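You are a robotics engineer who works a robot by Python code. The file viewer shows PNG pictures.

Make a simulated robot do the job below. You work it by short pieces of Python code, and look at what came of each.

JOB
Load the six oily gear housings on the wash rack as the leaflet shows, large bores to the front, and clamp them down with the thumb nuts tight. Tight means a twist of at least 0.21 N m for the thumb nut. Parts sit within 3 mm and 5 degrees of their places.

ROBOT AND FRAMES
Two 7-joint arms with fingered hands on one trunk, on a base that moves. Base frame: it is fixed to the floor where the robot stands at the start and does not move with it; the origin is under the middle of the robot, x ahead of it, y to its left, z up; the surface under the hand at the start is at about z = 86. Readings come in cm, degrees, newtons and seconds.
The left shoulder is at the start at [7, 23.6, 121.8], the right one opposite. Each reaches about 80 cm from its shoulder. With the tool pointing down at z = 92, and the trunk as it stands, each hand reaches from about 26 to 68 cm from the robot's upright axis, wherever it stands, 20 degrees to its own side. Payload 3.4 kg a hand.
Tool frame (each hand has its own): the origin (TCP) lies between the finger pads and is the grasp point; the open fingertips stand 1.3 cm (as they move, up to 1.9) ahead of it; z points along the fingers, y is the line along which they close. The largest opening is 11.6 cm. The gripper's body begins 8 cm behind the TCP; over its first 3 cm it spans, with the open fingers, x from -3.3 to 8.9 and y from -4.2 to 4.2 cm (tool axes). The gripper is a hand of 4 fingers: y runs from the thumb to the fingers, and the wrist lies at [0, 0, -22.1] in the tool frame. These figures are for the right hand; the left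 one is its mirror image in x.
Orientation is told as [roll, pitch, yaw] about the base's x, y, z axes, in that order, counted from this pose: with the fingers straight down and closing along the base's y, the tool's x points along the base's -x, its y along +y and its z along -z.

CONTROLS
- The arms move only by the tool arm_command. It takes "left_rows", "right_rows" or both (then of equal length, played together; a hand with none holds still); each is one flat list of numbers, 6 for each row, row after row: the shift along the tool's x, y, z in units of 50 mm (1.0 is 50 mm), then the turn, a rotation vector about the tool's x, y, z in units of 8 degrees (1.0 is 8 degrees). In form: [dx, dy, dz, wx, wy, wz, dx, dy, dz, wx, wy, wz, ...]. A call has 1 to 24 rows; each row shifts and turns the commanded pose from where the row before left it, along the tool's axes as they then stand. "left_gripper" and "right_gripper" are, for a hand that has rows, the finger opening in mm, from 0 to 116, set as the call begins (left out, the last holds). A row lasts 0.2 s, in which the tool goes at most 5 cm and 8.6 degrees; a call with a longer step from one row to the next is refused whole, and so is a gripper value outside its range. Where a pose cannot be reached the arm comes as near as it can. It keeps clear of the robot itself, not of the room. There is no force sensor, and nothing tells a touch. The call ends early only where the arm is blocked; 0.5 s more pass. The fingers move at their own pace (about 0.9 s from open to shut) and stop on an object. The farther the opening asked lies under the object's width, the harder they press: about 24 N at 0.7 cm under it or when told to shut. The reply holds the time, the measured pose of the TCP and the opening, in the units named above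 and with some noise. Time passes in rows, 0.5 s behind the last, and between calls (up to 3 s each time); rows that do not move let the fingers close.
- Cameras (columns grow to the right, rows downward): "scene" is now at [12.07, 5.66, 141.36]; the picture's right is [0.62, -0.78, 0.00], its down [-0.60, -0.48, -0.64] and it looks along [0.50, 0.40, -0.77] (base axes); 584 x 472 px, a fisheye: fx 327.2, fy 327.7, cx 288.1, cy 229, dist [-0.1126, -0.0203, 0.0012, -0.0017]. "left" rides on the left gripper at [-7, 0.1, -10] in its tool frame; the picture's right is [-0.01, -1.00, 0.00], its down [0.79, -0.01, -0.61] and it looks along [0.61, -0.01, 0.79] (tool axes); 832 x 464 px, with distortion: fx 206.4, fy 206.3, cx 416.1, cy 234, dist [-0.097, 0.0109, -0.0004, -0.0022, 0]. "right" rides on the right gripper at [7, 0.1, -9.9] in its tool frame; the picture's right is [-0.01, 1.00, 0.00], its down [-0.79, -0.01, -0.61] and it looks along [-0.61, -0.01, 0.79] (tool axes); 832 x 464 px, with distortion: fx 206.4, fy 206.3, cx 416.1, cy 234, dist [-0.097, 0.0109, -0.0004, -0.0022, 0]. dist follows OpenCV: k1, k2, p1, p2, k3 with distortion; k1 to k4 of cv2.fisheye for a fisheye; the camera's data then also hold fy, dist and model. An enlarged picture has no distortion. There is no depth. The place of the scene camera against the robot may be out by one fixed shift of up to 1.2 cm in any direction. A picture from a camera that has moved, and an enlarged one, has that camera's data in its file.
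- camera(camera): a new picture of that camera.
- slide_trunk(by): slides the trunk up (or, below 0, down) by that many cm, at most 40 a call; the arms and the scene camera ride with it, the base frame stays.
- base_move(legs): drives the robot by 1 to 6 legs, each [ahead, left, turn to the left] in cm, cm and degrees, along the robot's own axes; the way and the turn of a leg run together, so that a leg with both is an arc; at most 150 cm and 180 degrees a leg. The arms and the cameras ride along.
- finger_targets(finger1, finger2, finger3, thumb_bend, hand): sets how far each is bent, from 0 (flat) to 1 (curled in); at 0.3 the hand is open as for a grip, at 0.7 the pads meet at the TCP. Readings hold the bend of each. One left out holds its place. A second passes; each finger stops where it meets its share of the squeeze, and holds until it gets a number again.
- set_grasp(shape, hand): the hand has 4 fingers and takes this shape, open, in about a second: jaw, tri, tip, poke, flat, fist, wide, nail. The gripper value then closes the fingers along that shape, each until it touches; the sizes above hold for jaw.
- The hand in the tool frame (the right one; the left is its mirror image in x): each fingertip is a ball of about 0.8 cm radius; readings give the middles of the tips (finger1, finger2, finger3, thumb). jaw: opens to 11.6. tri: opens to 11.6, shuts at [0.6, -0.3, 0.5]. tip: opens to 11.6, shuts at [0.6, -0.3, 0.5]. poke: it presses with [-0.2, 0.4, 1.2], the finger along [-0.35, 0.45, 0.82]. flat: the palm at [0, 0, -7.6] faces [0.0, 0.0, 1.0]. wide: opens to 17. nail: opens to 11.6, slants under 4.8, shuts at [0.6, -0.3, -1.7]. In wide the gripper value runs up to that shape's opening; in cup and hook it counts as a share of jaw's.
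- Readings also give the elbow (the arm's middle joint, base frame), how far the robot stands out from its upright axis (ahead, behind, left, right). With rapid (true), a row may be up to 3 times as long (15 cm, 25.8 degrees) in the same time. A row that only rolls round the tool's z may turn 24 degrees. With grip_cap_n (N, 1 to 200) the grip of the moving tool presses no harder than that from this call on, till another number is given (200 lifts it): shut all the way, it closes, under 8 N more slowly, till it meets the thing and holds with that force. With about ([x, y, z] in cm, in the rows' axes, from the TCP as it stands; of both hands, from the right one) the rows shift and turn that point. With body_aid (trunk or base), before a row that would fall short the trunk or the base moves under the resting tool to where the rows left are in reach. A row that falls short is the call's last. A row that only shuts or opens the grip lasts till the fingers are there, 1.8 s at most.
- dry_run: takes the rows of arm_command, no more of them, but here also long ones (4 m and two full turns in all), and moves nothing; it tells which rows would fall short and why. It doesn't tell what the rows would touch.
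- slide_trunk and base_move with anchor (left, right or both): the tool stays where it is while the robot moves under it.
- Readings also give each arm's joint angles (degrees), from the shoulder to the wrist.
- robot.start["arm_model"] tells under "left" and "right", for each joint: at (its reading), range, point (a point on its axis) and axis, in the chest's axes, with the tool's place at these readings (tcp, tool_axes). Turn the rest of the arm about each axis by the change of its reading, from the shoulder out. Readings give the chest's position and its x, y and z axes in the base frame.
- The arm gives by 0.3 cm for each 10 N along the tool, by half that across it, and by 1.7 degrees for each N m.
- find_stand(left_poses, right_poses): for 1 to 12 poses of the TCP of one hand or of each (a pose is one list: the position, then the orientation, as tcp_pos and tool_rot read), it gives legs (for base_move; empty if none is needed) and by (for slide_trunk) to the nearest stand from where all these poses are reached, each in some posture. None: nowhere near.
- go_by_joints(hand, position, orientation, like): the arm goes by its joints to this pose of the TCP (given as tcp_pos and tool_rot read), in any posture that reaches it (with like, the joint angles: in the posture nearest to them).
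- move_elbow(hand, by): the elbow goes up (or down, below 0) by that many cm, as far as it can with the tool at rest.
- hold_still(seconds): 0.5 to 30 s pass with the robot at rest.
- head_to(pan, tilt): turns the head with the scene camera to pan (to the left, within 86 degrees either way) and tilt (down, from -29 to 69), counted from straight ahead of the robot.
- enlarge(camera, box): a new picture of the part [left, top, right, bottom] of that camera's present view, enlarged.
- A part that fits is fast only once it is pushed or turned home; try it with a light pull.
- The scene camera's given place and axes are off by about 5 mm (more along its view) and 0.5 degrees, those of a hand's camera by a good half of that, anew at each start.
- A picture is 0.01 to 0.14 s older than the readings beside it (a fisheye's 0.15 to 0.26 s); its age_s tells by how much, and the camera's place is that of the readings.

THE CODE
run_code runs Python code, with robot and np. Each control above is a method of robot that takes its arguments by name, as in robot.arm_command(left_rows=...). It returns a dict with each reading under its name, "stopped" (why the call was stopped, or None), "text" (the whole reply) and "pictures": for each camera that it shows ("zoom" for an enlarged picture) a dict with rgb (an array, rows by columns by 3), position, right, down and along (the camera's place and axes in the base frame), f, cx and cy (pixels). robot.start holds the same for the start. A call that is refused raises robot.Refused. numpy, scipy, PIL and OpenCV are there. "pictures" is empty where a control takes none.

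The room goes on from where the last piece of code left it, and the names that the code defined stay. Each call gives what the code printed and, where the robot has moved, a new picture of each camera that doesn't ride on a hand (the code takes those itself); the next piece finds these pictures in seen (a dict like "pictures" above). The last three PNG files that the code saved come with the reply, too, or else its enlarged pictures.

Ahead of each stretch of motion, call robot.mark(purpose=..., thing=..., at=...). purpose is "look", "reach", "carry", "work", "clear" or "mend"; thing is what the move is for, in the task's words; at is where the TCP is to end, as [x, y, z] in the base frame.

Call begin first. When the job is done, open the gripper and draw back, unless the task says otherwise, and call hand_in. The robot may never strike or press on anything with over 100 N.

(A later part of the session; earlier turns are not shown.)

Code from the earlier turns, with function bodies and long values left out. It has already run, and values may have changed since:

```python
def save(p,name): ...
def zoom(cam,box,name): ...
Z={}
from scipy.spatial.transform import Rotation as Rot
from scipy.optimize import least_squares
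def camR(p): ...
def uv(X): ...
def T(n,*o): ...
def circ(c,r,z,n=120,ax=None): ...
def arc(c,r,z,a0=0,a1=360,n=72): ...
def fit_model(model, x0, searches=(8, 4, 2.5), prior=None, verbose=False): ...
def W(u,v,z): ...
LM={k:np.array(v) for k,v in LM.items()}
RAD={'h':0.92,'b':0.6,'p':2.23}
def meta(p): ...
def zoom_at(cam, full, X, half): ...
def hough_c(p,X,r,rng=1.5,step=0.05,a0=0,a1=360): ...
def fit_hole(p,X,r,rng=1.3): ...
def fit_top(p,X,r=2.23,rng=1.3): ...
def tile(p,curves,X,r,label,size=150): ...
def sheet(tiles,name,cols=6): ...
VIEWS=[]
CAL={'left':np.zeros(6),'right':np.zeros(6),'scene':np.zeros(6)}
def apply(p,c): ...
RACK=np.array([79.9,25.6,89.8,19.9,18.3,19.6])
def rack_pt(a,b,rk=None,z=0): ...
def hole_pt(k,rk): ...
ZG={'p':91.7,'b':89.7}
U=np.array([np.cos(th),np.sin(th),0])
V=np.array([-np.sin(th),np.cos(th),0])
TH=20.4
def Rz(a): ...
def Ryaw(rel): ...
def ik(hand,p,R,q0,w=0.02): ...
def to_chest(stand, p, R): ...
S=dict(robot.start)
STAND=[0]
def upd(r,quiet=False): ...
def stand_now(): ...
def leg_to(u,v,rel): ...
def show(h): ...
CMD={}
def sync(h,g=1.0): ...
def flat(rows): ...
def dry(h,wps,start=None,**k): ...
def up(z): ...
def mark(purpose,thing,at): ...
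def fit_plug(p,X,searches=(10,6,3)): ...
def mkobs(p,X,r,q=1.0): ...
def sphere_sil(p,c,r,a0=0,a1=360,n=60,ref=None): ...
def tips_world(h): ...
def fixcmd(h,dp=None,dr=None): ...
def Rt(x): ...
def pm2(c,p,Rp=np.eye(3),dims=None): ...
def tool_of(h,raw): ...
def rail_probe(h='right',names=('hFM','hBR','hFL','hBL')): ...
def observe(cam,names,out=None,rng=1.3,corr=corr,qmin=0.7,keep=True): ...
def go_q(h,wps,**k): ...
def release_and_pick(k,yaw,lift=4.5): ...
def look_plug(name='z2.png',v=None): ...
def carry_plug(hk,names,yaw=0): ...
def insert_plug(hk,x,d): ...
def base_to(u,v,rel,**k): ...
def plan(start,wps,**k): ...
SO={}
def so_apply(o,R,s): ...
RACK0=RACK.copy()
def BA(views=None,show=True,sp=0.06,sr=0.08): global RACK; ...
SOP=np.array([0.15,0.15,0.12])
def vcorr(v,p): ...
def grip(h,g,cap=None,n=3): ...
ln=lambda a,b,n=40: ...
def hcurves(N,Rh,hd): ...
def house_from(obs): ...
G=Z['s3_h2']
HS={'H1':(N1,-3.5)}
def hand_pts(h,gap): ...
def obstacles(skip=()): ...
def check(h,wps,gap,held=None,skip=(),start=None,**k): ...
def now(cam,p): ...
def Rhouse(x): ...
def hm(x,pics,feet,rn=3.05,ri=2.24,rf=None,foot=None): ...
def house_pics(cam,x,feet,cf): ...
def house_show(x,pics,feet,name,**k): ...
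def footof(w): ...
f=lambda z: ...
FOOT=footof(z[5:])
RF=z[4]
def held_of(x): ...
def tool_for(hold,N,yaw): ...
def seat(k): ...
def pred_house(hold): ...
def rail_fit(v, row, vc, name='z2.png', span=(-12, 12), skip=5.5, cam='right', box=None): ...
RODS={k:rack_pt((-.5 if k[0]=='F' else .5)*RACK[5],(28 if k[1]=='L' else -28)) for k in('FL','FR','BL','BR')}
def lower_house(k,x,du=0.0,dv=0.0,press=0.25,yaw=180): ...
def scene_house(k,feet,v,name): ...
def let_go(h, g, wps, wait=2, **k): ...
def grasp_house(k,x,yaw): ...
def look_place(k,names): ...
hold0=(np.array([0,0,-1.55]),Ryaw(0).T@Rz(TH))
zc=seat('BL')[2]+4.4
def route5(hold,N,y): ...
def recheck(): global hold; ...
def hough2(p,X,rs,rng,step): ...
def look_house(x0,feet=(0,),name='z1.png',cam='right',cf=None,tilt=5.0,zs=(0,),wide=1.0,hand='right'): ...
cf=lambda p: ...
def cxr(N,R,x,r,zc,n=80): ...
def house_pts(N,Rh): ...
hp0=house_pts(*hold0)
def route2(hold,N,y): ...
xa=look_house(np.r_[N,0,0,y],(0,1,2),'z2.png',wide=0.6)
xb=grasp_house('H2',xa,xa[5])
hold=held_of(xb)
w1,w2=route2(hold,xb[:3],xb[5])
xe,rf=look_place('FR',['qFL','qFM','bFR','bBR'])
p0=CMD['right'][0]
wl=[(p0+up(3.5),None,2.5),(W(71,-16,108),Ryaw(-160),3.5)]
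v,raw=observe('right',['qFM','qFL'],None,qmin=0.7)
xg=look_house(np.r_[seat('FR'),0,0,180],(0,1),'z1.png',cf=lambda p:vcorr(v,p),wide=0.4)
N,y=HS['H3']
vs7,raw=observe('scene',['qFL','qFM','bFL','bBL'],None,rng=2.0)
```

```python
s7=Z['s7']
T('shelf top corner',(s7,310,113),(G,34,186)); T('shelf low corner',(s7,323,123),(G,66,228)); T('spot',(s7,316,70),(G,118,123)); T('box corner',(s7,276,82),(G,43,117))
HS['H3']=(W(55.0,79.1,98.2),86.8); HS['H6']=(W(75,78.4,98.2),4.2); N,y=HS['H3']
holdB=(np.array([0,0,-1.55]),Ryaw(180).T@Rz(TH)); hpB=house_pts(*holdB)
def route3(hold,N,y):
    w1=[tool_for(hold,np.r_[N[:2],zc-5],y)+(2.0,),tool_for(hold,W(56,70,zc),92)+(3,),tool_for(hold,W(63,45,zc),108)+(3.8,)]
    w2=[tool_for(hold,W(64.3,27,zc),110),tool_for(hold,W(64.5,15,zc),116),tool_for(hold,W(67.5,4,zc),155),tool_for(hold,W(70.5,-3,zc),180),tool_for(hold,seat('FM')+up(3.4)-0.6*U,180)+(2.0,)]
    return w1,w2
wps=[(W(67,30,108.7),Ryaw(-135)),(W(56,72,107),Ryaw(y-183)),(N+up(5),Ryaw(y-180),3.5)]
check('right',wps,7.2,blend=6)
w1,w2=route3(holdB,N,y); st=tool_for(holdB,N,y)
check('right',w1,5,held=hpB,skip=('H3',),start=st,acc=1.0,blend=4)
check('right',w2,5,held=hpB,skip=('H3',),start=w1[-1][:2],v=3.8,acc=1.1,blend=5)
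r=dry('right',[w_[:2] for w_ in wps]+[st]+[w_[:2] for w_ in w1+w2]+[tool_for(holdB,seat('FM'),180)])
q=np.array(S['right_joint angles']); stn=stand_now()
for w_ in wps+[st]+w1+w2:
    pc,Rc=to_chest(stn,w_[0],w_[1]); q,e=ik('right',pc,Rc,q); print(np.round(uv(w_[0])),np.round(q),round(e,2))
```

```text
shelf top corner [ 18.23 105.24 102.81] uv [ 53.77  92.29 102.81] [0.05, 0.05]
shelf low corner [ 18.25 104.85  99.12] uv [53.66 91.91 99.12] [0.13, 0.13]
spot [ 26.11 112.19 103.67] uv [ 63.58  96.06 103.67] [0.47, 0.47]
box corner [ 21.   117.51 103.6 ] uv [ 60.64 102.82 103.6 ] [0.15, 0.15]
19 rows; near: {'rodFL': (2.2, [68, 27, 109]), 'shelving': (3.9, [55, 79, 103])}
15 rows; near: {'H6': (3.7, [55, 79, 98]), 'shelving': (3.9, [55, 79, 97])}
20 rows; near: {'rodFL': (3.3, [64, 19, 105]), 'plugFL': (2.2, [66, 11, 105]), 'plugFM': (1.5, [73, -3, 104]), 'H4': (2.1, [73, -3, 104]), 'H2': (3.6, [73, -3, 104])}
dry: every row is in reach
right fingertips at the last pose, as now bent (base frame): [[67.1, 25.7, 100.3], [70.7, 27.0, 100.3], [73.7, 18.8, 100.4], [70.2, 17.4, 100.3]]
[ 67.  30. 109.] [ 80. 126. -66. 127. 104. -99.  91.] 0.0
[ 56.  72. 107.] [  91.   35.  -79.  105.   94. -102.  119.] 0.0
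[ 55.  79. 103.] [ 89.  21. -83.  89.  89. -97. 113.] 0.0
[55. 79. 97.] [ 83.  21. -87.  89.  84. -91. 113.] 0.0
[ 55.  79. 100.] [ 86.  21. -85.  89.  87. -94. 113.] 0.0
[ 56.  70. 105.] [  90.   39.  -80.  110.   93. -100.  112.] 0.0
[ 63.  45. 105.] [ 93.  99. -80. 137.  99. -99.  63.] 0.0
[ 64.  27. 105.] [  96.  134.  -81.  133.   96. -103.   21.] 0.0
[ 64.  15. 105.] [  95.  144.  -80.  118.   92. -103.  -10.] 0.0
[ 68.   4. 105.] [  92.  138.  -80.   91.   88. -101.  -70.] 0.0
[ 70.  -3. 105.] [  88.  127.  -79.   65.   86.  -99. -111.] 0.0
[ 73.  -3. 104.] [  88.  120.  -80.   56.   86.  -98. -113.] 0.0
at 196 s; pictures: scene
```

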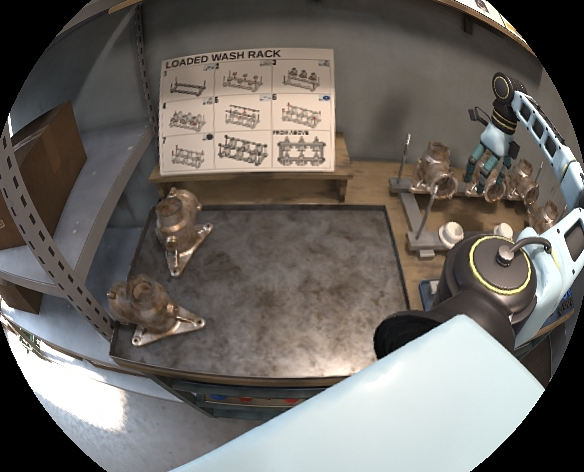

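```python
def route3(hold,N,y):
    w1=[tool_for(hold,np.r_[N[:2],zc-5],y)+(2.0,),tool_for(hold,W(56,70,zc),92)+(3,),tool_for(hold,W(63.5,45,zc),108)+(3.8,)]
    w2=[tool_for(hold,W(65,28,zc),112),tool_for(hold,W(65.6,16,zc),116),tool_for(hold,W(69,5,zc),155),tool_for(hold,W(71,-2.8,zc),180),tool_for(hold,seat('FM')+up(3.6)-0.6*U,180)+(2.0,)]
    return w1,w2
w1,w2=route3(holdB,N,y)
check('right',w2,5,held=hpB,skip=('H3',),start=w1[-1][:2],v=3.6,acc=1.1,blend=5)
wps[0]=(W(67,30,109.2),Ryaw(-135))
go_q('right',wps,blend=6); sync('right',0.5)
xa=look_house(np.r_[N,0,0,y],(1,2),'z2.png',wide=0.6)
save(robot.camera(camera='right')['pictures']['right'],'z1.png')
```

```text
20 rows; near: {'rodFL': (2.3, [66, 18, 105]), 'plugFL': (1.9, [67, 13, 105]), 'plugFM': (1.7, [73, -3, 105]), 'H4': (2.3, [73, -3, 104]), 'H2': (3.7, [73, -3, 104])}
19 rows; meas-cmd uvz [ 0.01 -0.35 -0.13] rot [-0.11 -0.19  0.  ]
right t 201.0 uvz [ 55.01  78.75 103.07] rot rel [  0.2  -0.1 -93.2] gap 7.3 q [  86   21  -79   91   86 -100  114] elbow [ 63.2  49.6 120.3] stand [ 17.21  50.32  42.1  121.67]
neck [54.96 79.03 98.22] tilt u,v [ 0.11 -0.01] yaw 87.2 (0.26, 231, 247) in tool [ 0.12 -0.29  4.93] tool z 103.15
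at 201 s; pictures: scene, z2.png, z1.png
```

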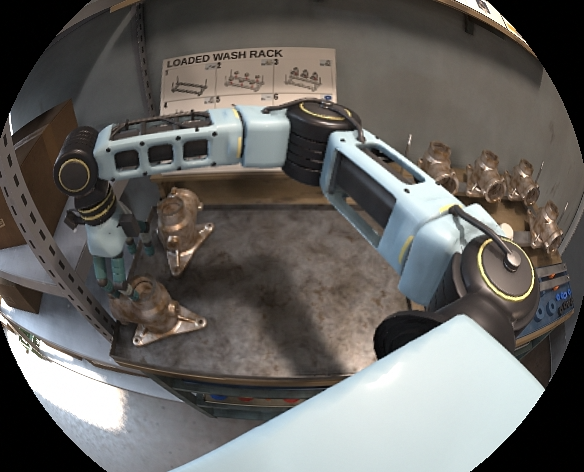

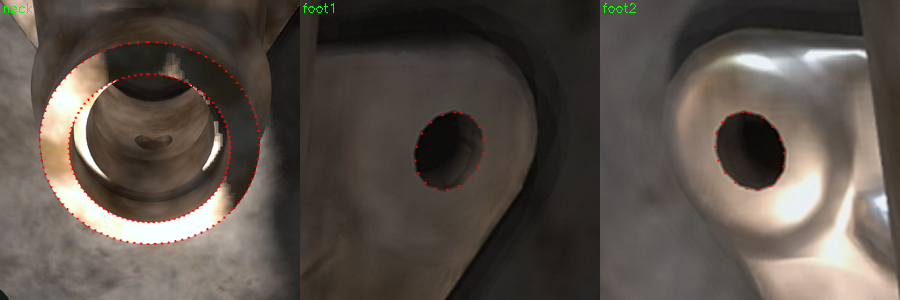

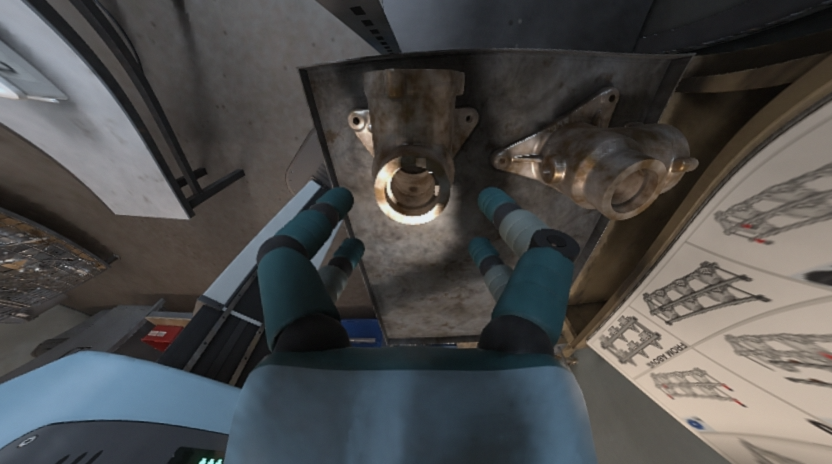

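```python
xb=grasp_house('H3',xa,xa[5]-180); hold=held_of(xb)
assert np.linalg.norm(hold[0][:2])<0.5
mark('carry','gear housing',seat('FM')+up(-1.5))
w1,w2=route3(hold,xb[:3],xb[5])
go_q('right',w1,acc=1.0,blend=4)
xd=look_house(pred_house(hold),(1,2),'z2.png',wide=0.6); h2=held_of(xd)
print('slip',h2[0]-hold[0],np.degrees(np.linalg.norm(Rot.from_matrix(hold[1].T@h2[1]).as_rotvec())))
```

```text
4 rows; meas-cmd uvz [ 0.04 -0.15 -0.14] rot [-0.19  0.31  0.05]
right t 202.3 uvz [54.79 78.91 96.46] rot rel [ -0.3  -0.2 -92.7] gap 7.3 q [ 80  22 -84  91  82 -93 114] elbow [ 63.2  48.9 117.4] stand [ 17.22  50.31  42.1  121.71]
gap 5.04 tips [[1.88, 3.43, 0.44], [-1.96, 3.26, 0.5], [-1.87, -3.27, 0.5], [1.9, -3.44, 0.46]]
neck [54.76 79.07 98.14] tilt u,v [0.1  0.02] yaw 87.3 (0.29, 218, 246) in tool [ 0.15 -0.04 -1.65] tool z 96.49
15 rows; meas-cmd uvz [ 0.07 -0.31 -0.25] rot [-0.1   0.16  0.03]
right t 208.4 uvz [ 63.65  44.56 104.95] rot rel [ -0.3  -0.4 -72. ] gap 4.45 q [ 79 100 -68 137 100 -97  62] elbow [ 55.3  15.5 123.4] stand [ 17.22  50.31  42.1  121.87]
neck [ 63.56  44.99 106.57] tilt u,v [-1.38  0.28] yaw 107.8 (0.3, 205, 235) in tool [ 0.31  0.01 -1.54] tool z 105.04
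slip [0.16 0.05 0.11] 1.3750265289743928
at 208 s; pictures: scene, z1.png, z2.png
```

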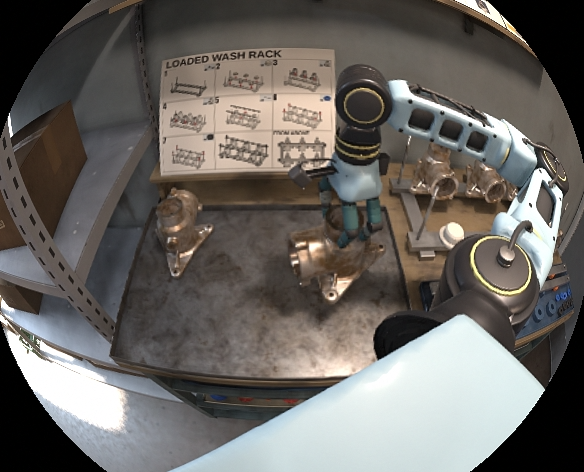

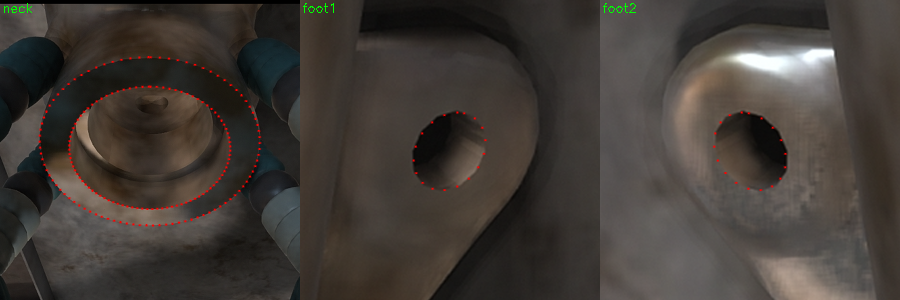

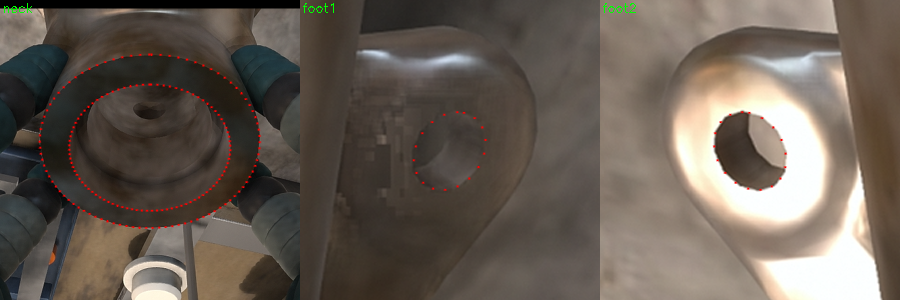

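```python
hold=h2; sync('right',0.5)
w1,w2=route3(hold,xb[:3],xb[5])
go_q('right',w2,v=3.6,acc=1.1,blend=5)
def look_place(k,names,feet=(0,)):
    v,raw=observe('right',names,'z3.png',qmin=0.68); BA(show=1)
    rf=rail_fit(v,k[0],{'L':1,'M':0,'R':-1}[k[1]]*RACK[4],skip=6.5)
    xe=look_house(pred_house(hold),feet,'z1.png',cf=lambda p:vcorr(v,p),wide=0.6)
    base=xe[:3]+Rhouse(xe)@[0,0,-12]; print('plug - base',uv(LM['h'+k]-base)); return xe,rf
xe,rf=look_place('FM',['qFL'],(2,1))
```

```text
20 rows; meas-cmd uvz [-0.12 -0.1  -0.1 ] rot [ 0.22 -0.02 -0.09]
right t 214.0 uvz [ 73.26  -3.53 104.4 ] rot rel [ 0.6  0.9 -0. ] gap 4.44 q [  82  121  -79   56   91  -97 -113] elbow [ 46.7  11.  123.7] stand [ 17.22  50.31  42.1  121.54]
right [ 0.01 -0.27 -0.53  0.13 -0.11 -0.2 ] +- [0.04 0.15 0.19 0.05 0.05 0.06]
rack [79.42 25.85 89.63 20.43 18.48 19.48] {'p': 91.41, 'b': 89.44, 'q': 92.58} stands {4: [0.07, -0.02, -0.05], 5: [0.01, -0.05, 0.06], 6: [-0.1, 0.1, 0.01]}
right [-0.02  0.02  0.02  0.02  0.01  0.01] mm {'qFL': 0.27}
rail seen at du -0.04 dz 0.06 (0.44, 91, 101)
neck [ 72.84  -3.28 106.04] tilt u,v [ 0.05 -1.43] yaw -180.3 (0.31, 205, 240) in tool [ 0.54  0.2  -1.49] tool z 104.54
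plug - base [ 0.57 -0.18 -4.42]
at 214 s; pictures: scene, z3.png, z2.png, z1.png
```

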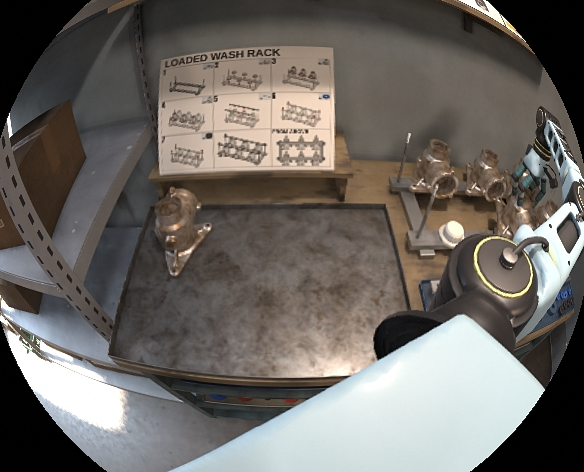

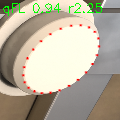

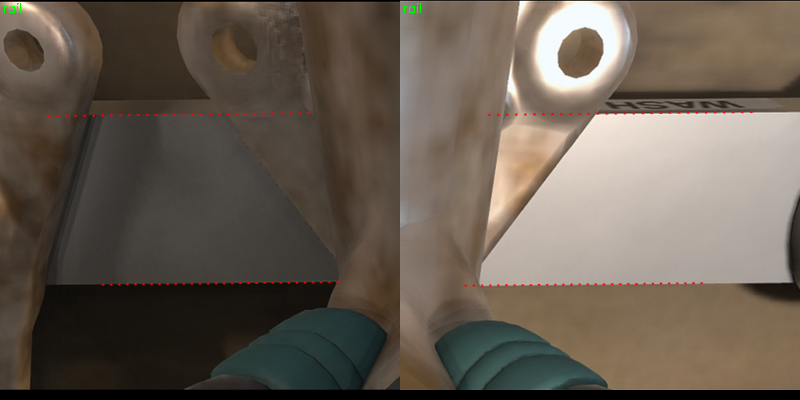

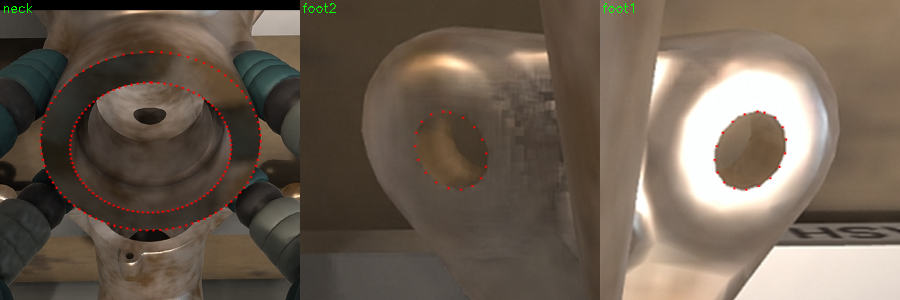

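```python
def lower_house(k,x,du=0.0,dv=0.0,press=0.25,yaw=180,feet=(0,)):
    Rt_=Rz(yaw+TH)@Rhouse(x).T; p0,R0c=CMD['right']
    raw=robot.camera(camera='right')['pictures']['right']; tp,_=tool_of('right',raw); lever=x[:3]-tp
    tgt=seat(k)+du*U+dv*V; d=tgt-x[:3]-(Rt_@lever-lever); print('move',uv(d))
    free=max(0,x[2]-12-(RACK[2]+3.3)-0.35)
    go_q('right',[(p0+np.r_[d[:2],-free],Rt_@R0c,0.8),(p0+d+up(-press),None,0.7)],blend=0.2,hold=1)
    x2=look_house(np.r_[tgt,0,0,yaw],feet,'z1.png',wide=0.6); print('seat error',uv(x2[:3]-seat(k))); return x2
xf=lower_house('FM',xe,du=-0.08,feet=(1,2))
z=zoom('scene',[470,150,570,250],'z2.png')
```

```text
move [ 0.75 -0.17 -3.62]
7 rows; meas-cmd uvz [0.04 0.04 0.19] rot [-0.03 -0.06 -0.24]
right t 216.1 uvz [ 74.17  -3.56 100.81] rot rel [0.3 2.3 0.1] gap 4.46 q [  84  117  -86   50   92  -93 -114] elbow [ 48.7  11.7 122.6] stand [ 17.22  50.31  42.1  121.57]
neck [ 73.73  -3.34 102.5 ] tilt u,v [-0.    0.08] yaw 179.8 (0.35, 210, 245) in tool [ 0.54  0.14 -1.5 ] tool z 100.98
seat error [0.03 0.12 0.07]
at 216 s; pictures: scene, z1.png, z2.png
```

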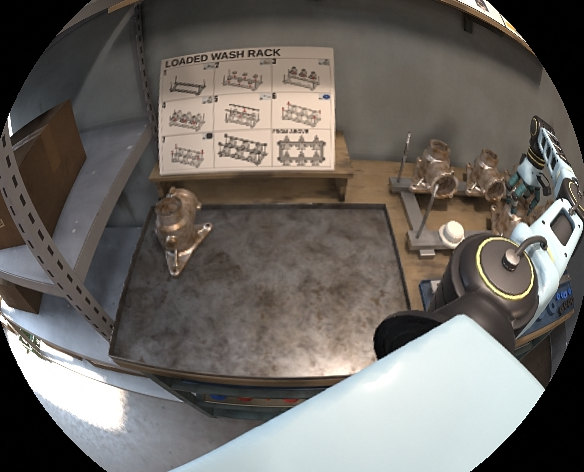

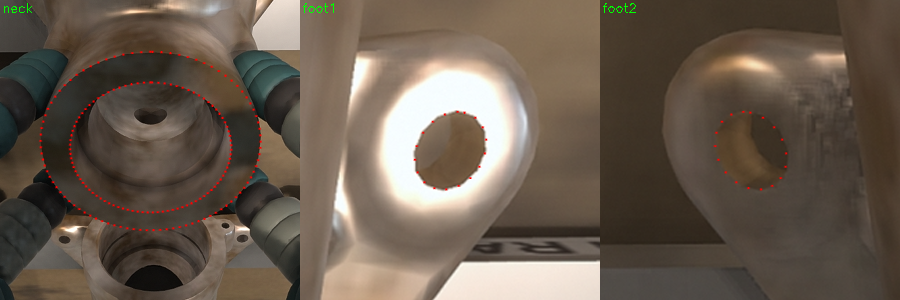

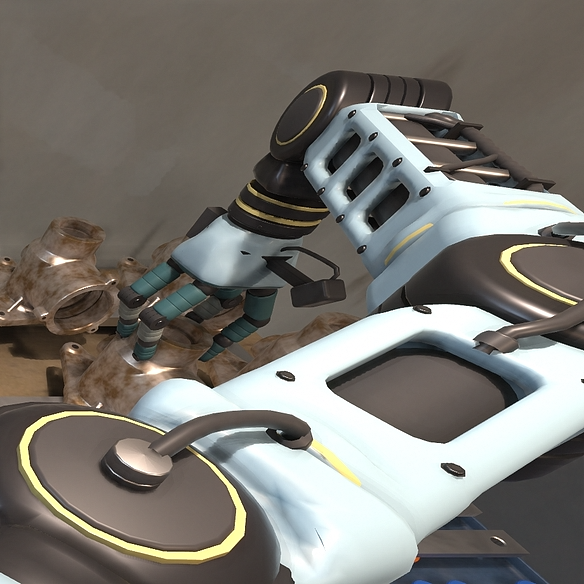

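```python
HS['H3']=(seat('FM'),180.0); p0=CMD['right'][0]; N,y=HS['H6']
wl=[(p0+up(3.5),None,2.5),(W(73,2,108.5),Ryaw(0),3.5)]
wps=[(W(70,24,109.5),Ryaw(2)),(W(74.5,70,107.5),Ryaw(y)),(N+up(5),Ryaw(y),3.5)]
check('right',wl,7.2,blend=2.5); check('right',wps,7.2,start=wl[-1][:2],blend=6)
def route6(hold,N,y):
    w1=[tool_for(hold,N+up(1.5),y)+(1.5,),tool_for(hold,np.r_[N[:2]-1.5*U[:2],zc-3],y)+(2.2,),tool_for(hold,W(68,68,zc),-25)+(3.5,),tool_for(hold,W(64.5,42,zc),-104)+(3.8,)]
    w2=[tool_for(hold,W(64.8,27,zc),-108),tool_for(hold,W(65.3,14.5,zc),-114),tool_for(hold,W(66.5,13,zc),-160),tool_for(hold,W(68.5,14.5,zc),-180),tool_for(hold,seat('FL')+up(3.6)-0.6*U,-180)+(2.0,)]
    return w1,w2
w1,w2=route6(hold0,N,y); st=tool_for(hold0,N,y)
check('right',w1,5,held=hp0,skip=('H6',),start=st,acc=1.0,blend=4)
check('right',w2,5,held=hp0,skip=('H6',),start=w1[-1][:2],v=3.2,acc=1.1,blend=3)
r=dry('right',[w_[:2] for w_ in wl+wps]+[st]+[w_[:2] for w_ in w1+w2]+[tool_for(hold0,seat('FL'),-180)])
q=np.array(S['right_joint angles']); stn=stand_now()
for w_ in wl+wps+[st]+w1+w2:
    pc,Rc=to_chest(stn,w_[0],w_[1] if w_[1] is not None else Ryaw(0)); q,e=ik('right',pc,Rc,q); print(np.round(uv(w_[0])),np.round(q),round(e,2))
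```

```text
5 rows; near: {'H3': (0.7, [74, -4, 102])}
20 rows; near: {'rodFL': (3.0, [71, 30, 109])}
20 rows; near: {'riser': (1.9, [75, 78, 97])}
22 rows; near: {'rodFL': (2.3, [65, 30, 105]), 'plugFL': (1.6, [72, 15, 105]), 'H5': (2.3, [73, 15, 104]), 'H3': (2.9, [67, 13, 105])}
dry: every row is in reach
right fingertips at the last pose, as now bent (base frame): [[66.7, 37.6, 100.4], [63.0, 36.7, 100.5], [61.1, 41.7, 100.5], [64.6, 43.4, 100.5]]
[ 74.  -4. 104.] [  82.  118.  -79.   51.   91.  -95. -114.] 0.0
[ 73.   2. 108.] [  81.  125.  -72.   71.   92. -101. -101.] 0.0
[ 70.  24. 110.] [  81.  127.  -67.  115.  101. -102.  -59.] 0.0
[ 74.  70. 108.] [  92.   38.  -78.   74.   88. -103.  -17.] 0.0
[ 75.  78. 103.] [ 90.  18. -81.  46.  84. -97. -24.] 0.0
[75. 78. 97.] [ 84.  18. -83.  46.  82. -90. -24.] 0.0
[75. 78. 98.] [ 86.  18. -83.  47.  83. -91. -24.] 0.0
[ 73.  78. 102.] [ 89.  20. -81.  52.  84. -96. -20.] 0.0
[ 68.  68. 105.] [  89.   46.  -78.   95.   90. -101.   26.] 0.0
[ 64.  42. 105.] [ 91. 105. -78. 135.  99. -99.  87.] 0.0
[ 65.  27. 105.] [  94.  133.  -79.  131.   97. -102.   59.] 0.0
[ 65.  14. 105.] [  93.  143.  -80.  115.   93. -102.   39.] 0.0
[ 66.  13. 105.] [  92.  141.  -80.  111.   92. -102.   82.] 0.0
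[ 68.  14. 105.] [  91.  136.  -80.  109.   93. -101.  105.] 0.0
[ 73.  15. 104.] [ 90. 127. -81. 100.  91. -99. 105.] 0.0
at 216 s; pictures: scene
```

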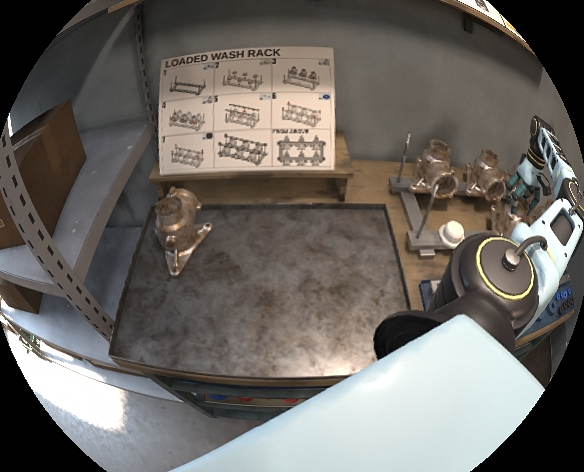

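```python
mark('clear','gear housing',wl[-1][0])
let_go('right',72,wl,blend=2.5)
xg=look_house(np.r_[seat('FM'),0,0,180],(2,1),'z1.png',wide=0.4); print('placed error',uv(xg[:3]-seat('FM')))
sync('right',0.5); mark('reach','gear housing',N+up(-1.55))
go_q('right',wps,blend=6); sync('right',0.5)
xa=look_house(np.r_[N,0,0,y],(0,1,2),'z2.png',wide=0.6)
```

```text
right t 219.8 uvz [ 73.06   1.99 108.35] rot rel [-0.1  0.1  0.1] gap 7.26 q [  81  126  -72   72   92 -101 -101] elbow [ 44.4  10.3 124.7] stand [ 17.22  50.31  42.1  121.53]
neck [ 73.69  -3.43 102.32] tilt u,v [-0.02  0.03] yaw 179.6 (0.28, 194, 223) in tool [-0.56 -5.51  6.09] tool z 108.43
placed error [-0.02  0.03 -0.1 ]
20 rows; meas-cmd uvz [0.18 0.11 0.19] rot [ 0.2   0.01 -0.3 ]
right t 225.1 uvz [ 75.18  78.51 103.39] rot rel [0.2 0.  3.9] gap 7.26 q [ 87  18 -74  49  77 -99 -23] elbow [ 62.5  50.7 121.2] stand [ 17.21  50.32  42.1  121.69]
neck [74.86 78.47 98.19] tilt u,v [-0.06 -0.08] yaw 4.2 (0.24, 279, 289) in tool [ 0.46 -0.14  5.21] tool z 103.40
at 225 s; pictures: scene, z1.png, z2.png
```

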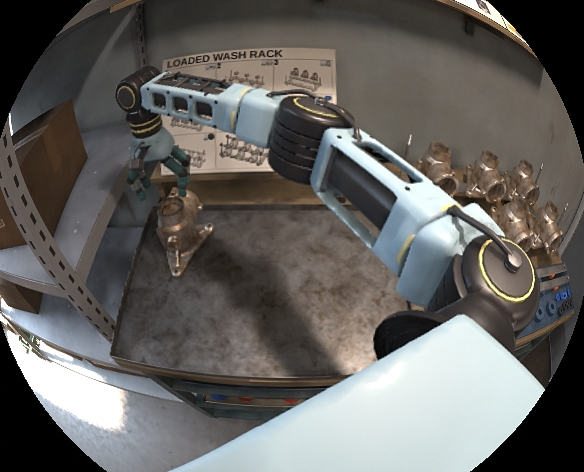

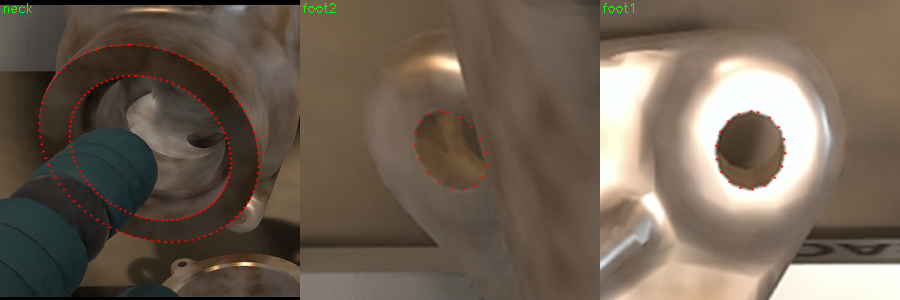

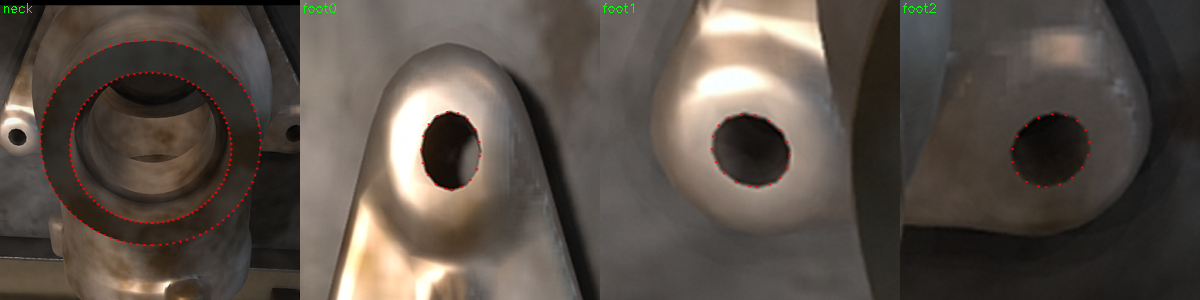

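```python
def grip(h,g,cap=None,n=1,settle=True):
    # one row that only shuts lasts till the fingers are there; wait more if the reading still moves
    a={h+'_rows':[0.]*6*n,h+'_gripper':g}
    if cap is not None: a['grip_cap_n']=cap
    r=upd(robot.arm_command(**a)); print('gap',S[h+'_finger_gap'],'tips',S[h+'_fingertips']); return r
xb=grasp_house('H6',xa,xa[5]); hold=held_of(xb)
assert np.linalg.norm(hold[0][:2])<0.5
if S['right_finger_gap']>4.8: grip('right',0,n=2)
mark('carry','gear housing',seat('FL')+up(-1.5))
w1,w2=route6(hold,xb[:3],xb[5])
go_q('right',w1,acc=1.0,blend=4)
recheck()
w1,w2=route6(hold,xb[:3],xb[5])
go_q('right',w2,v=3.2,acc=1.1,blend=3)
xe,rf=look_place('FL',['bFL','bBL'])
```

```text
4 rows; meas-cmd uvz [-0.05  0.01 -0.06] rot [0.1  0.01 0.28]
right t 226.5 uvz [74.6  78.31 96.42] rot rel [0.1 0.  4.5] gap 7.26 q [ 80  20 -74  52  75 -93 -22] elbow [ 62.7  50.1 117.7] stand [ 17.22  50.31  42.1  121.69]
gap 4.69 tips [[1.95, 3.31, 0.53], [-1.9, 3.08, 0.42], [-1.89, -3.38, 0.41], [1.87, -3.04, 0.42]]
neck [74.7  78.52 98.23] tilt u,v [-0.09 -0.04] yaw 4.2 (0.28, 177, 211) in tool [-0.08  0.15 -1.61] tool z 96.61
20 rows; meas-cmd uvz [ 0.05 -0.05  0.04] rot [-0.04 -0.16  0.11]
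right t 233.5 uvz [ 64.43  42.06 105.28] rot rel [   0.4   -0.  -103.8] gap 4.47 q [ 72 107 -61 137 102 -94  88] elbow [ 52.5  13.9 124.5] stand [ 17.22  50.31  42.1  121.53]
neck [ 64.27  42.02 106.94] tilt u,v [ 2.48 -0.54] yaw -105.1 (0.32, 162, 204) in tool [-0.14 -0.05 -1.48] tool z 105.46
slip [-0.06 -0.2   0.13] 2.66809070696269
22 rows; meas-cmd uvz [-0.1  -0.03 -0.02] rot [-0.02  0.26  0.06]
right t 239.5 uvz [ 73.08  14.93 104.53] rot rel [   0.5   -2.7 -178.8] gap 4.4 q [ 72 129 -76  99 101 -91 103] elbow [ 43.7  10.7 127.2] stand [ 17.21  50.32  42.1  121.8 ]
right [ 0.01 -0.27 -0.53  0.13 -0.11 -0.2 ] +- [0.04 0.15 0.19 0.05 0.05 0.06]
rack [79.42 25.85 89.63 20.43 18.48 19.48] {'p': 91.41, 'b': 89.44, 'q': 92.58} stands {4: [0.07, -0.02, -0.05], 5: [0.01, -0.05, 0.06], 6: [-0.1, 0.1, 0.01]}
right [0. 0. 0. 0. 0. 0.] mm {}
rail seen at du 0.00 dz 0.03 (0.14, 119, 120)
neck [ 73.01  15.1  106.11] tilt u,v [-0.05 -0.5 ] yaw -180.3 (0.17, 178, 201) in tool [-0.33 -0.07 -1.44] tool z 104.65
plug - base [ 0.58 -0.07 -4.48]
at 240 s; pictures: scene, z3.png, z2.png, z1.png
```

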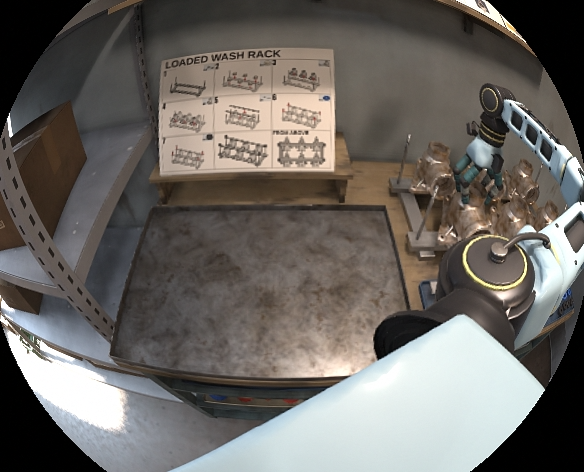

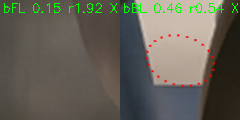

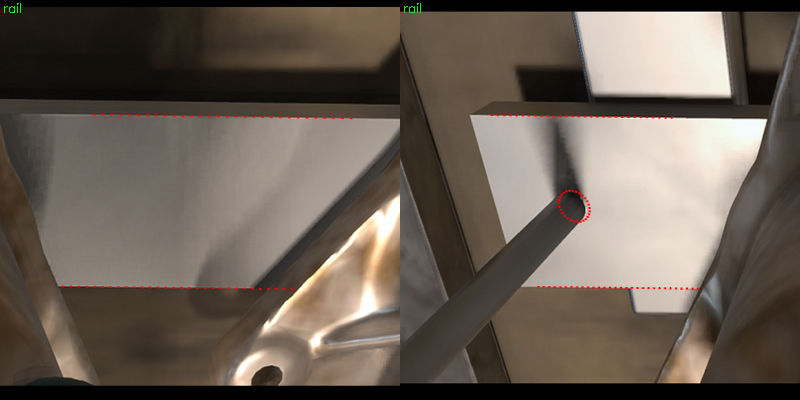

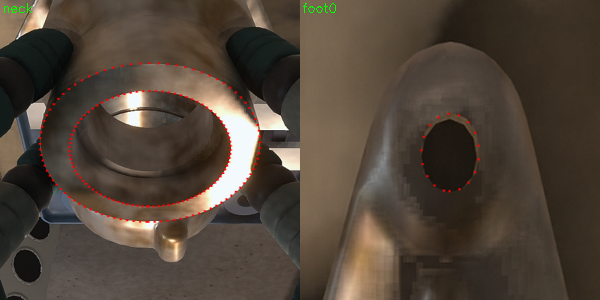

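```python
xf=lower_house('FL',xe,du=-0.03,dv=0.05)
z=zoom('scene',[400,130,560,270],'z2.png')
```

```text
move [ 0.64 -0.03 -3.69]
7 rows; meas-cmd uvz [ 0.07 -0.04  0.22] rot [ 0.03  0.06 -0.23]
right t 241.6 uvz [ 73.9   14.9  100.83] rot rel [   0.4   -3.  -178.8] gap 4.42 q [ 71 126 -81  98 100 -85 102] elbow [ 44.8  10.6 126.9] stand [ 17.22  50.31  42.1  121.8 ]
neck [ 73.7   15.16 102.49] tilt u,v [0.06 0.02] yaw 179.7 (0.18, 177, 198) in tool [-0.33 -0.08 -1.46] tool z 101.02
seat error [0.   0.14 0.06]
at 242 s; pictures: scene, z1.png, z2.png
```

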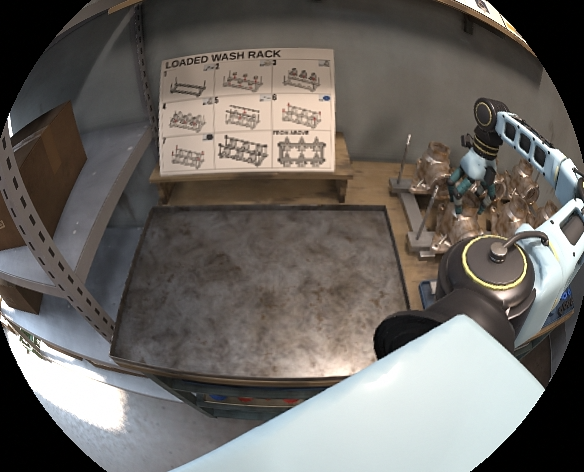

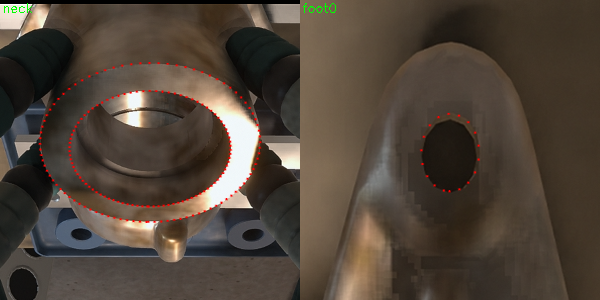

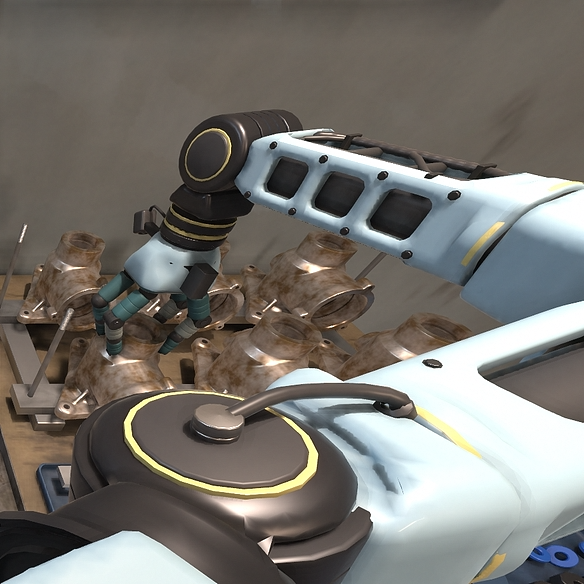

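```python
HS['H6']=(seat('FL'),180.0); p0=CMD['right'][0]
wl=[(p0+up(4),None,2.5),(W(72,13,111.5),Ryaw(-178),3.5)]
mark('clear','gear housing',wl[-1][0]); dry('right',[w_[:2] for w_ in wl])
let_go('right',72,wl,blend=2.5)
xg=look_house(np.r_[seat('FL'),0,0,180],(0,1),'z1.png',wide=0.4); print('placed error',uv(xg[:3]-seat('FL')))
raw=robot.camera(camera='right')['pictures']['right']; save(raw,'z1.png'); full=now('right',raw)
tl=[]
for k in RODS:
    X=np.r_[RODS[k][:2],105.4]; z=zoom_at('right',full,X,2.0)
    if z is None: continue
    p=now('right',z); Z['rt_'+k]=z; tl.append(tile(p,[circ(X,0.4,105.4,24)],X-up(0.6),1.2,k,size=300))
sheet(tl,'z2.png')
```

```text
dry: every row is in reach
right fingertips at the last pose, as now bent (base frame): [[65.8, 35.3, 111.1], [62.3, 33.8, 111.2], [60.0, 39.4, 111.1], [63.6, 40.7, 111.2]]
right t 245.3 uvz [ 71.99  13.07 111.53] rot rel [   0.1    0.1 -178.2] gap 7.2 q [ 72 132 -65  96 103 -99  98] elbow [ 42.   10.4 128.2] stand [ 17.21  50.32  42.1  121.91]
neck [ 73.6   15.07 102.4 ] tilt u,v [ 0.06 -0.03] yaw 179.8 (0.23, 206, 248) in tool [ 1.77 -1.98  9.27] tool z 111.67
placed error [-0.1   0.05 -0.03]
at 245 s; pictures: scene, z1.png, z2.png
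```

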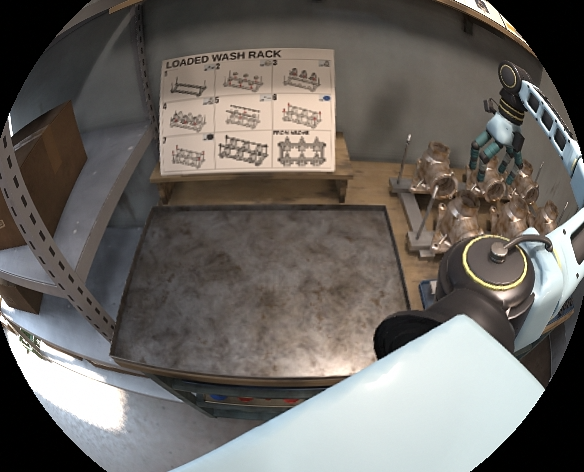

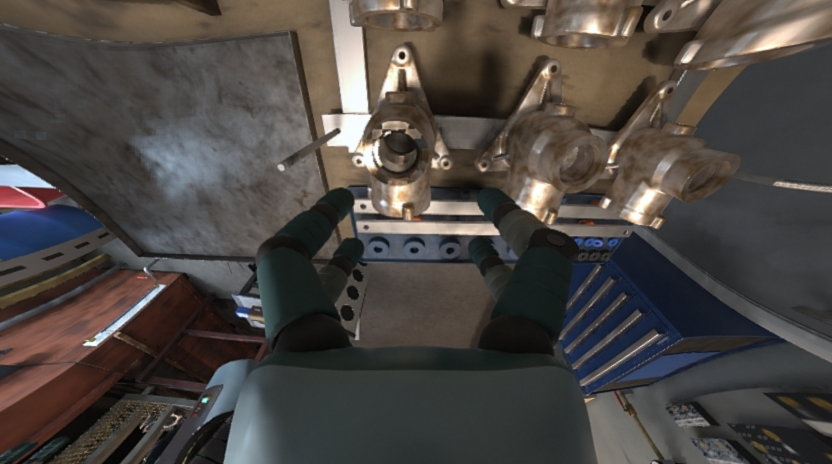

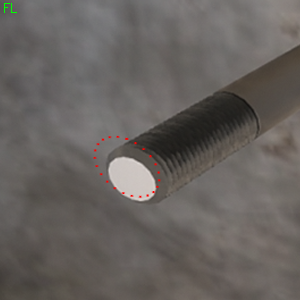

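```python
RAD.update(t=0.3,n=2.24,f=RF)
for k in RODS: LM['t'+k]=np.r_[RODS[k][:2],105.3]
for k in('FL','FM','FR','BL','BM','BR'):
    LM['n'+k]=seat(k)
    for i in range(3): LM['f'+k+str(i)]=seat(k)+Rz(180+TH)@FOOT[i]
ZG.update(t=105.3,n=seat('FL')[2],f=seat('FL')[2]-10.54)
def fit_lm(k,p,X,rng):
    t=k[0]; r=RAD[t]
    if t in 'pq': return fit_top(p,X,r,rng)
    if t in 'hb': return fit_hole(p,X,r,rng)
    if t=='n':
        best=None
        for X0 in (X,hough2(p,X,(2.24,3.04),min(rng,0.9),0.06)):
            x,q=fit_model(lambda y:[(p,arc(y,2.24*y[2],X[2],0,359,60),dict(minstr=0.7)),(p,arc(y,3.04*y[2],X[2],0,359,60),dict(minstr=0.7))],[X0[0],X0[1],1],searches=(9,5,3),prior=lambda y:np.array([(y[2]-1)/0.01]))
            if best is None or q[1]>best[1][1]: best=(x,q)
        x,q=best; return np.r_[x[:2],X[2]],2.24*x[2],q[1]/120
    X0,sc=hough_c(p,X,r,min(rng,0.7),0.025)
    if t=='f': return fit_hole(p,X0,r,0.05)
    x,q=fit_model(lambda y:[(p,arc(y,y[2],X[2],0,359,40),dict(minstr=1.5))],[X0[0],X0[1],r],searches=(3,2),prior=lambda y:np.array([(y[2]-r)/0.02]))
    return np.r_[x[:2],X[2]],x[2],q[1]/40
def observe(cam,names,out=None,rng=1.0,qmin=0.75,keep=True,size=110,cols=8,only_good=False):
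    raw=robot.camera(camera=cam)['pictures'][cam]; cf=lambda p:now(cam,p); full=cf(raw); obs={}; tiles=[]
    for k in names:
        r=RAD[k[0]]; p=zoom_at(cam,full,LM[k],(3.04 if k[0]=='n' else r)+1.2)
        if p is None: continue
        p=cf(p)
        try: X,rr,q=fit_lm(k,p,LM[k],rng)
        except Exception as ex: continue
        good=q>=qmin and abs(rr-r)<0.05
        if good: obs[k]=mkobs(p,X,rr,q); obs[k]['s']={'q':0.045,'t':0.015,'n':0.02,'f':0.02}.get(k[0],0.012)
        if good or not only_good: tiles.append(tile(p,[arc(X,rr,X[2],n=20)],X,max(r,0.5),f'{k} {q:.2f} {rr:.2f}'+('' if good else ' X'),size=size))
    v=dict(cam=cam,meta=meta(raw),obs=obs,stand=STAND[0])
    if keep: VIEWS.append(v)
    if out: sheet(tiles,out,cols=cols)
    return v,raw
ALLN=[k for k in LM if k[0] in 'tnf']+['bFL','bBL','bFR','bBR']
v,raw=observe('right',ALLN,'z1.png',only_good=True)
for k,o in v['obs'].items(): print(k,uv(o['X']-LM[k])[:2],end=' ')
```

```text
tFL [-0.2   0.07] fFL0 [-0.1   0.02] fFL1 [-0.06  0.06] fFL2 [-0.1   0.08] nFM [-0.12  0.04] fFM0 [-0.14  0.01] fFM1 [-0.09  0.06] nFR [-0.2   0.28] fFR0 [-0.23  0.27] fBR1 [-0.31  0.08] bFL [-0.19  0.08] bBL [-0.19  0.08] bFR [-0.15  0.16]
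at 245 s; pictures: z1.png
```

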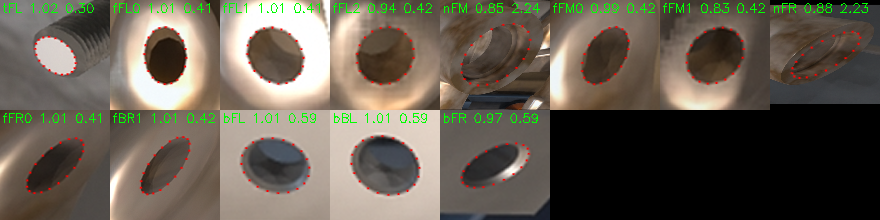

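```python
import inspect
def nominal(k,rk):
    if k[0]=='t': return rack_pt((-.5 if k[1]=='F' else .5)*rk[5],(27.97 if k[2]=='L' else -27.97),rk)[:2],0.1
    if k[0]=='n': return hole_pt(k,rk)[:2],0.08
    if k[0]=='f': return (hole_pt(k[:3],rk)+Rz(180+rk[3])@FOOT[int(k[3])])[:2],0.12
def BA(views=None,show=True,sp=0.07,sr=0.09):
    global RACK
    views=[v for v in (VIEWS if views is None else views)]
    free=sorted({k for v in views for k in v['obs'] if k[0] not in 'hq'}); groups=sorted({k[0] for k in free if k[0] in ZG})
    cams=['left','right','scene']; stands=sorted({v.get('stand',0) for v in views})
    x0=np.r_[np.concatenate([CAL[c] for c in cams]),RACK,[ZG[g] for g in groups],np.concatenate([LM[k] for k in free]),np.concatenate([SO.get(s,np.zeros(3)) for s in stands])]
    ng=len(x0); x0=np.r_[x0,np.concatenate([v.get('d',np.zeros(6)) for v in views])]
    def unpack(x):
        i=24;zg=dict(zip(groups,x[i:i+len(groups)]));i+=len(groups)
        L={k:x[i+3*j:i+3*j+3] for j,k in enumerate(free)};i+=3*len(free)
        for k in ['FL','FM','FR','BL','BM','BR']: L['h'+k]=hole_pt('h'+k,x[18:24]); L['q'+k]=L['h'+k]+up(3.27)
        so={s:x[i+3*j:i+3*j+3] for j,s in enumerate(stands)};i+=3*len(stands)
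        return dict(zip(cams,x[:18].reshape(3,6))),x[18:24],zg,L,so,x[i:].reshape(-1,6)
    O=np.array([v['meta']['position'] for v in views]); RR=np.array([camR(apply(v['meta'],np.zeros(6))) for v in views])
    ci=np.array([cams.index(v['cam']) for v in views]); si=np.array([stands.index(v.get('stand',0)) for v in views])
    vi=np.array([j for j,v in enumerate(views) for k in v['obs']]); ks=[k for v in views for k in v['obs']]
    m=np.array([[*o['xy'],1] for v in views for o in v['obs'].values()]); m/=np.linalg.norm(m,axis=1)[:,None]
    sg=np.array([o.get('s',{'q':0.045}.get(k[0],0.012)) for v in views for k,o in v['obs'].items()])
    dsig=np.array([np.r_[[sp]*3,[sr]*3]*(6 if v['cam']=='scene' else 1) for v in views]); c0=np.array([RACK0[0],RACK0[1],0])
    csig=np.array([np.r_[[.7]*3,[.5]*3] if c=='scene' else np.r_[[.25]*3,[.3]*3] for c in cams]); nk=[k for k in free if k[0] in 'tnf']
    def res(x,det=False):
        C,rk,zg,L,so,D=unpack(x); Cc=x[:18].reshape(3,6); sA=np.array([so[s] for s in stands])
        Rc=Rot.from_rotvec(np.radians(Cc[:,3:])).as_matrix()[ci]; Rd=Rot.from_rotvec(np.radians(D[:,3:])).as_matrix(); SR=Rot.from_rotvec(np.radians(sA[:,2:3])*[0,0,1]).as_matrix()[si]
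        o2=np.einsum('nij,nj->ni',SR,O+np.einsum('nij,nj->ni',RR,Cc[ci,:3])+D[:,:3]-c0)+c0+np.c_[sA[si,:2],np.zeros(len(si))]; R2=SR@Rd@RR@Rc
        c=np.einsum('ni,nij->nj',np.array([L[k] for k in ks])-o2[vi],R2[vi]); e=np.cross(c,m)
        if det: return np.linalg.norm(e,axis=1)*10
        r=[(e/(sg+0.0003*np.linalg.norm(c,axis=1))[:,None]).ravel(),(D/dsig).ravel(),(Cc/csig).ravel(),(sA/SOP).ravel(),np.array([(L[k][2]-zg[k[0]])/0.025 for k in free if k[0] in zg])]
        for k in nk: a,s_=nominal(k,rk); r.append((L[k][:2]-a)/s_)
        if 'n' in zg and 'f' in zg: r.append([(zg['n']-zg['f']-10.54)/0.04,(zg['n']-rk[2]-12.8)/0.1])
        if 't' in zg: r.append([(zg['t']-105.4)/0.4])
        r.append(EXTRA(C,L,zg))
        return np.concatenate(r)
    sol=least_squares(res,x0,loss='soft_l1',f_scale=2.0,x_scale='jac',max_nfev=15)
    C,rk,zg,L,so,D=unpack(sol.x); CAL.update({c:C[c].copy() for c in cams}); RACK=rk.copy(); ZG.update(zg); LM.update({k:v.copy() for k,v in L.items()}); SO.update({s:so[s].copy() for s in so})
    for k in LM:
        if k[0] in 'tnf' and k not in free and k[0] in zg: LM[k]=np.r_[nominal(k,rk)[0],zg[k[0]]]
    for v,d in zip(views,D): v['d']=d.copy()
    if show:
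        sd=np.sqrt(np.diag(np.linalg.pinv(sol.jac.T@sol.jac)))
        for i,c in enumerate(cams):
            if c in [v['cam'] for v in views[-show:]]: print(c,CAL[c],'+-',sd[6*i:6*i+6])
        print('rack',RACK,{k:round(float(v),2) for k,v in ZG.items() if k in 'tnfb'},'stand',np.round(SO[stands[-1]],2))
        e=res(sol.x,True)
        for j in range(len(views)-show,len(views)): print(views[j]['cam'],views[j]['d'],'mm',' '.join('%s:%.2f'%(k,x_) for k,x_,i_ in zip(ks,e,vi) if i_==j))
EXTRA=lambda C,L,zg: np.zeros(0)
BA(show=1)
def legs_to(pts):
    keep=list(S['robot x, y, heading']); out=[]
    for u_,v_,a_ in pts:
        out.append(leg_to(u_,v_,a_)); w_=W(u_,v_,0); S['robot x, y, heading']=[w_[0],w_[1],a_+TH]
    S['robot x, y, heading']=keep; return out
def base_path(pts,**k):
    old=np.array(S['robot x, y, heading'],float); legs=legs_to(pts)
    r=upd(robot.base_move(legs=legs,**k)); new=np.array(S['robot x, y, heading'],float)
    print('legs',legs,'->',stand_now(),[l for l in r['text'].split('\n') if 'short' in l or 'bump' in l or 'block' in l])
    STAND[0]+=1; sync('left');sync('right'); return r
barC=(LM['bFL']+LM['bFR'])/2; print(uv(barC),np.linalg.norm(LM['bFL']-LM['bFR']),np.linalg.norm(LM['bBL']-LM['bBR']))
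mark('reach','clamp bar',barC)
base_path([(16,30,25),(15.8,18,-20),(18.3,11,-62)])
upd(robot.head_to(pan=44,tilt=48)); show('left');show('right')
```

```text
right [ 0.   -0.28 -0.54  0.15 -0.08 -0.21] +- [0.04 0.13 0.17 0.05 0.05 0.06]
rack [79.4  25.85 89.62 20.44 18.48 19.48] {'b': 89.44, 't': 105.36, 'n': 102.37, 'f': 91.83} stand [-0.04  0.13  0.03]
right [ 0.03  0.01 -0.01 -0.07 -0.06  0.02] mm tFL:0.02 fFL0:0.03 fFL1:0.04 fFL2:0.02 nFM:0.07 fFM0:0.06 fFM1:0.03 nFR:0.11 fFR0:0.09 fBR1:0.07 bFL:0.02 bBL:0.10 bFR:0.06
[56.4  -5.64 89.44] 55.921846404652456 55.90804464642689
legs [[-12.28, -16.33, -17.1], [-0.74, -12.29, -45.0], [6.63, -3.73, -42.0]] -> [ 18.57  11.09 -61.4  121.83] []
left t 253.0 uvz [ 73.82   7.02 120.41] rot rel [ -0.2   0.1 -61.3] gap 11.59 q [ 45 114 -19 109 -64 110 -80] elbow [ 62.3  33.  130.7] stand [ 18.57  11.09 -61.4  121.83]
right t 253.0 uvz [-29.82 -33.31 111.63] rot rel [ 0.1 -0.1 78.5] gap 7.2 q [ 72 132 -65  96 103 -99  98] elbow [-25.1  -3.9 128.1] stand [ 18.57  11.09 -61.4  121.83]
at 253 s; pictures: scene
```

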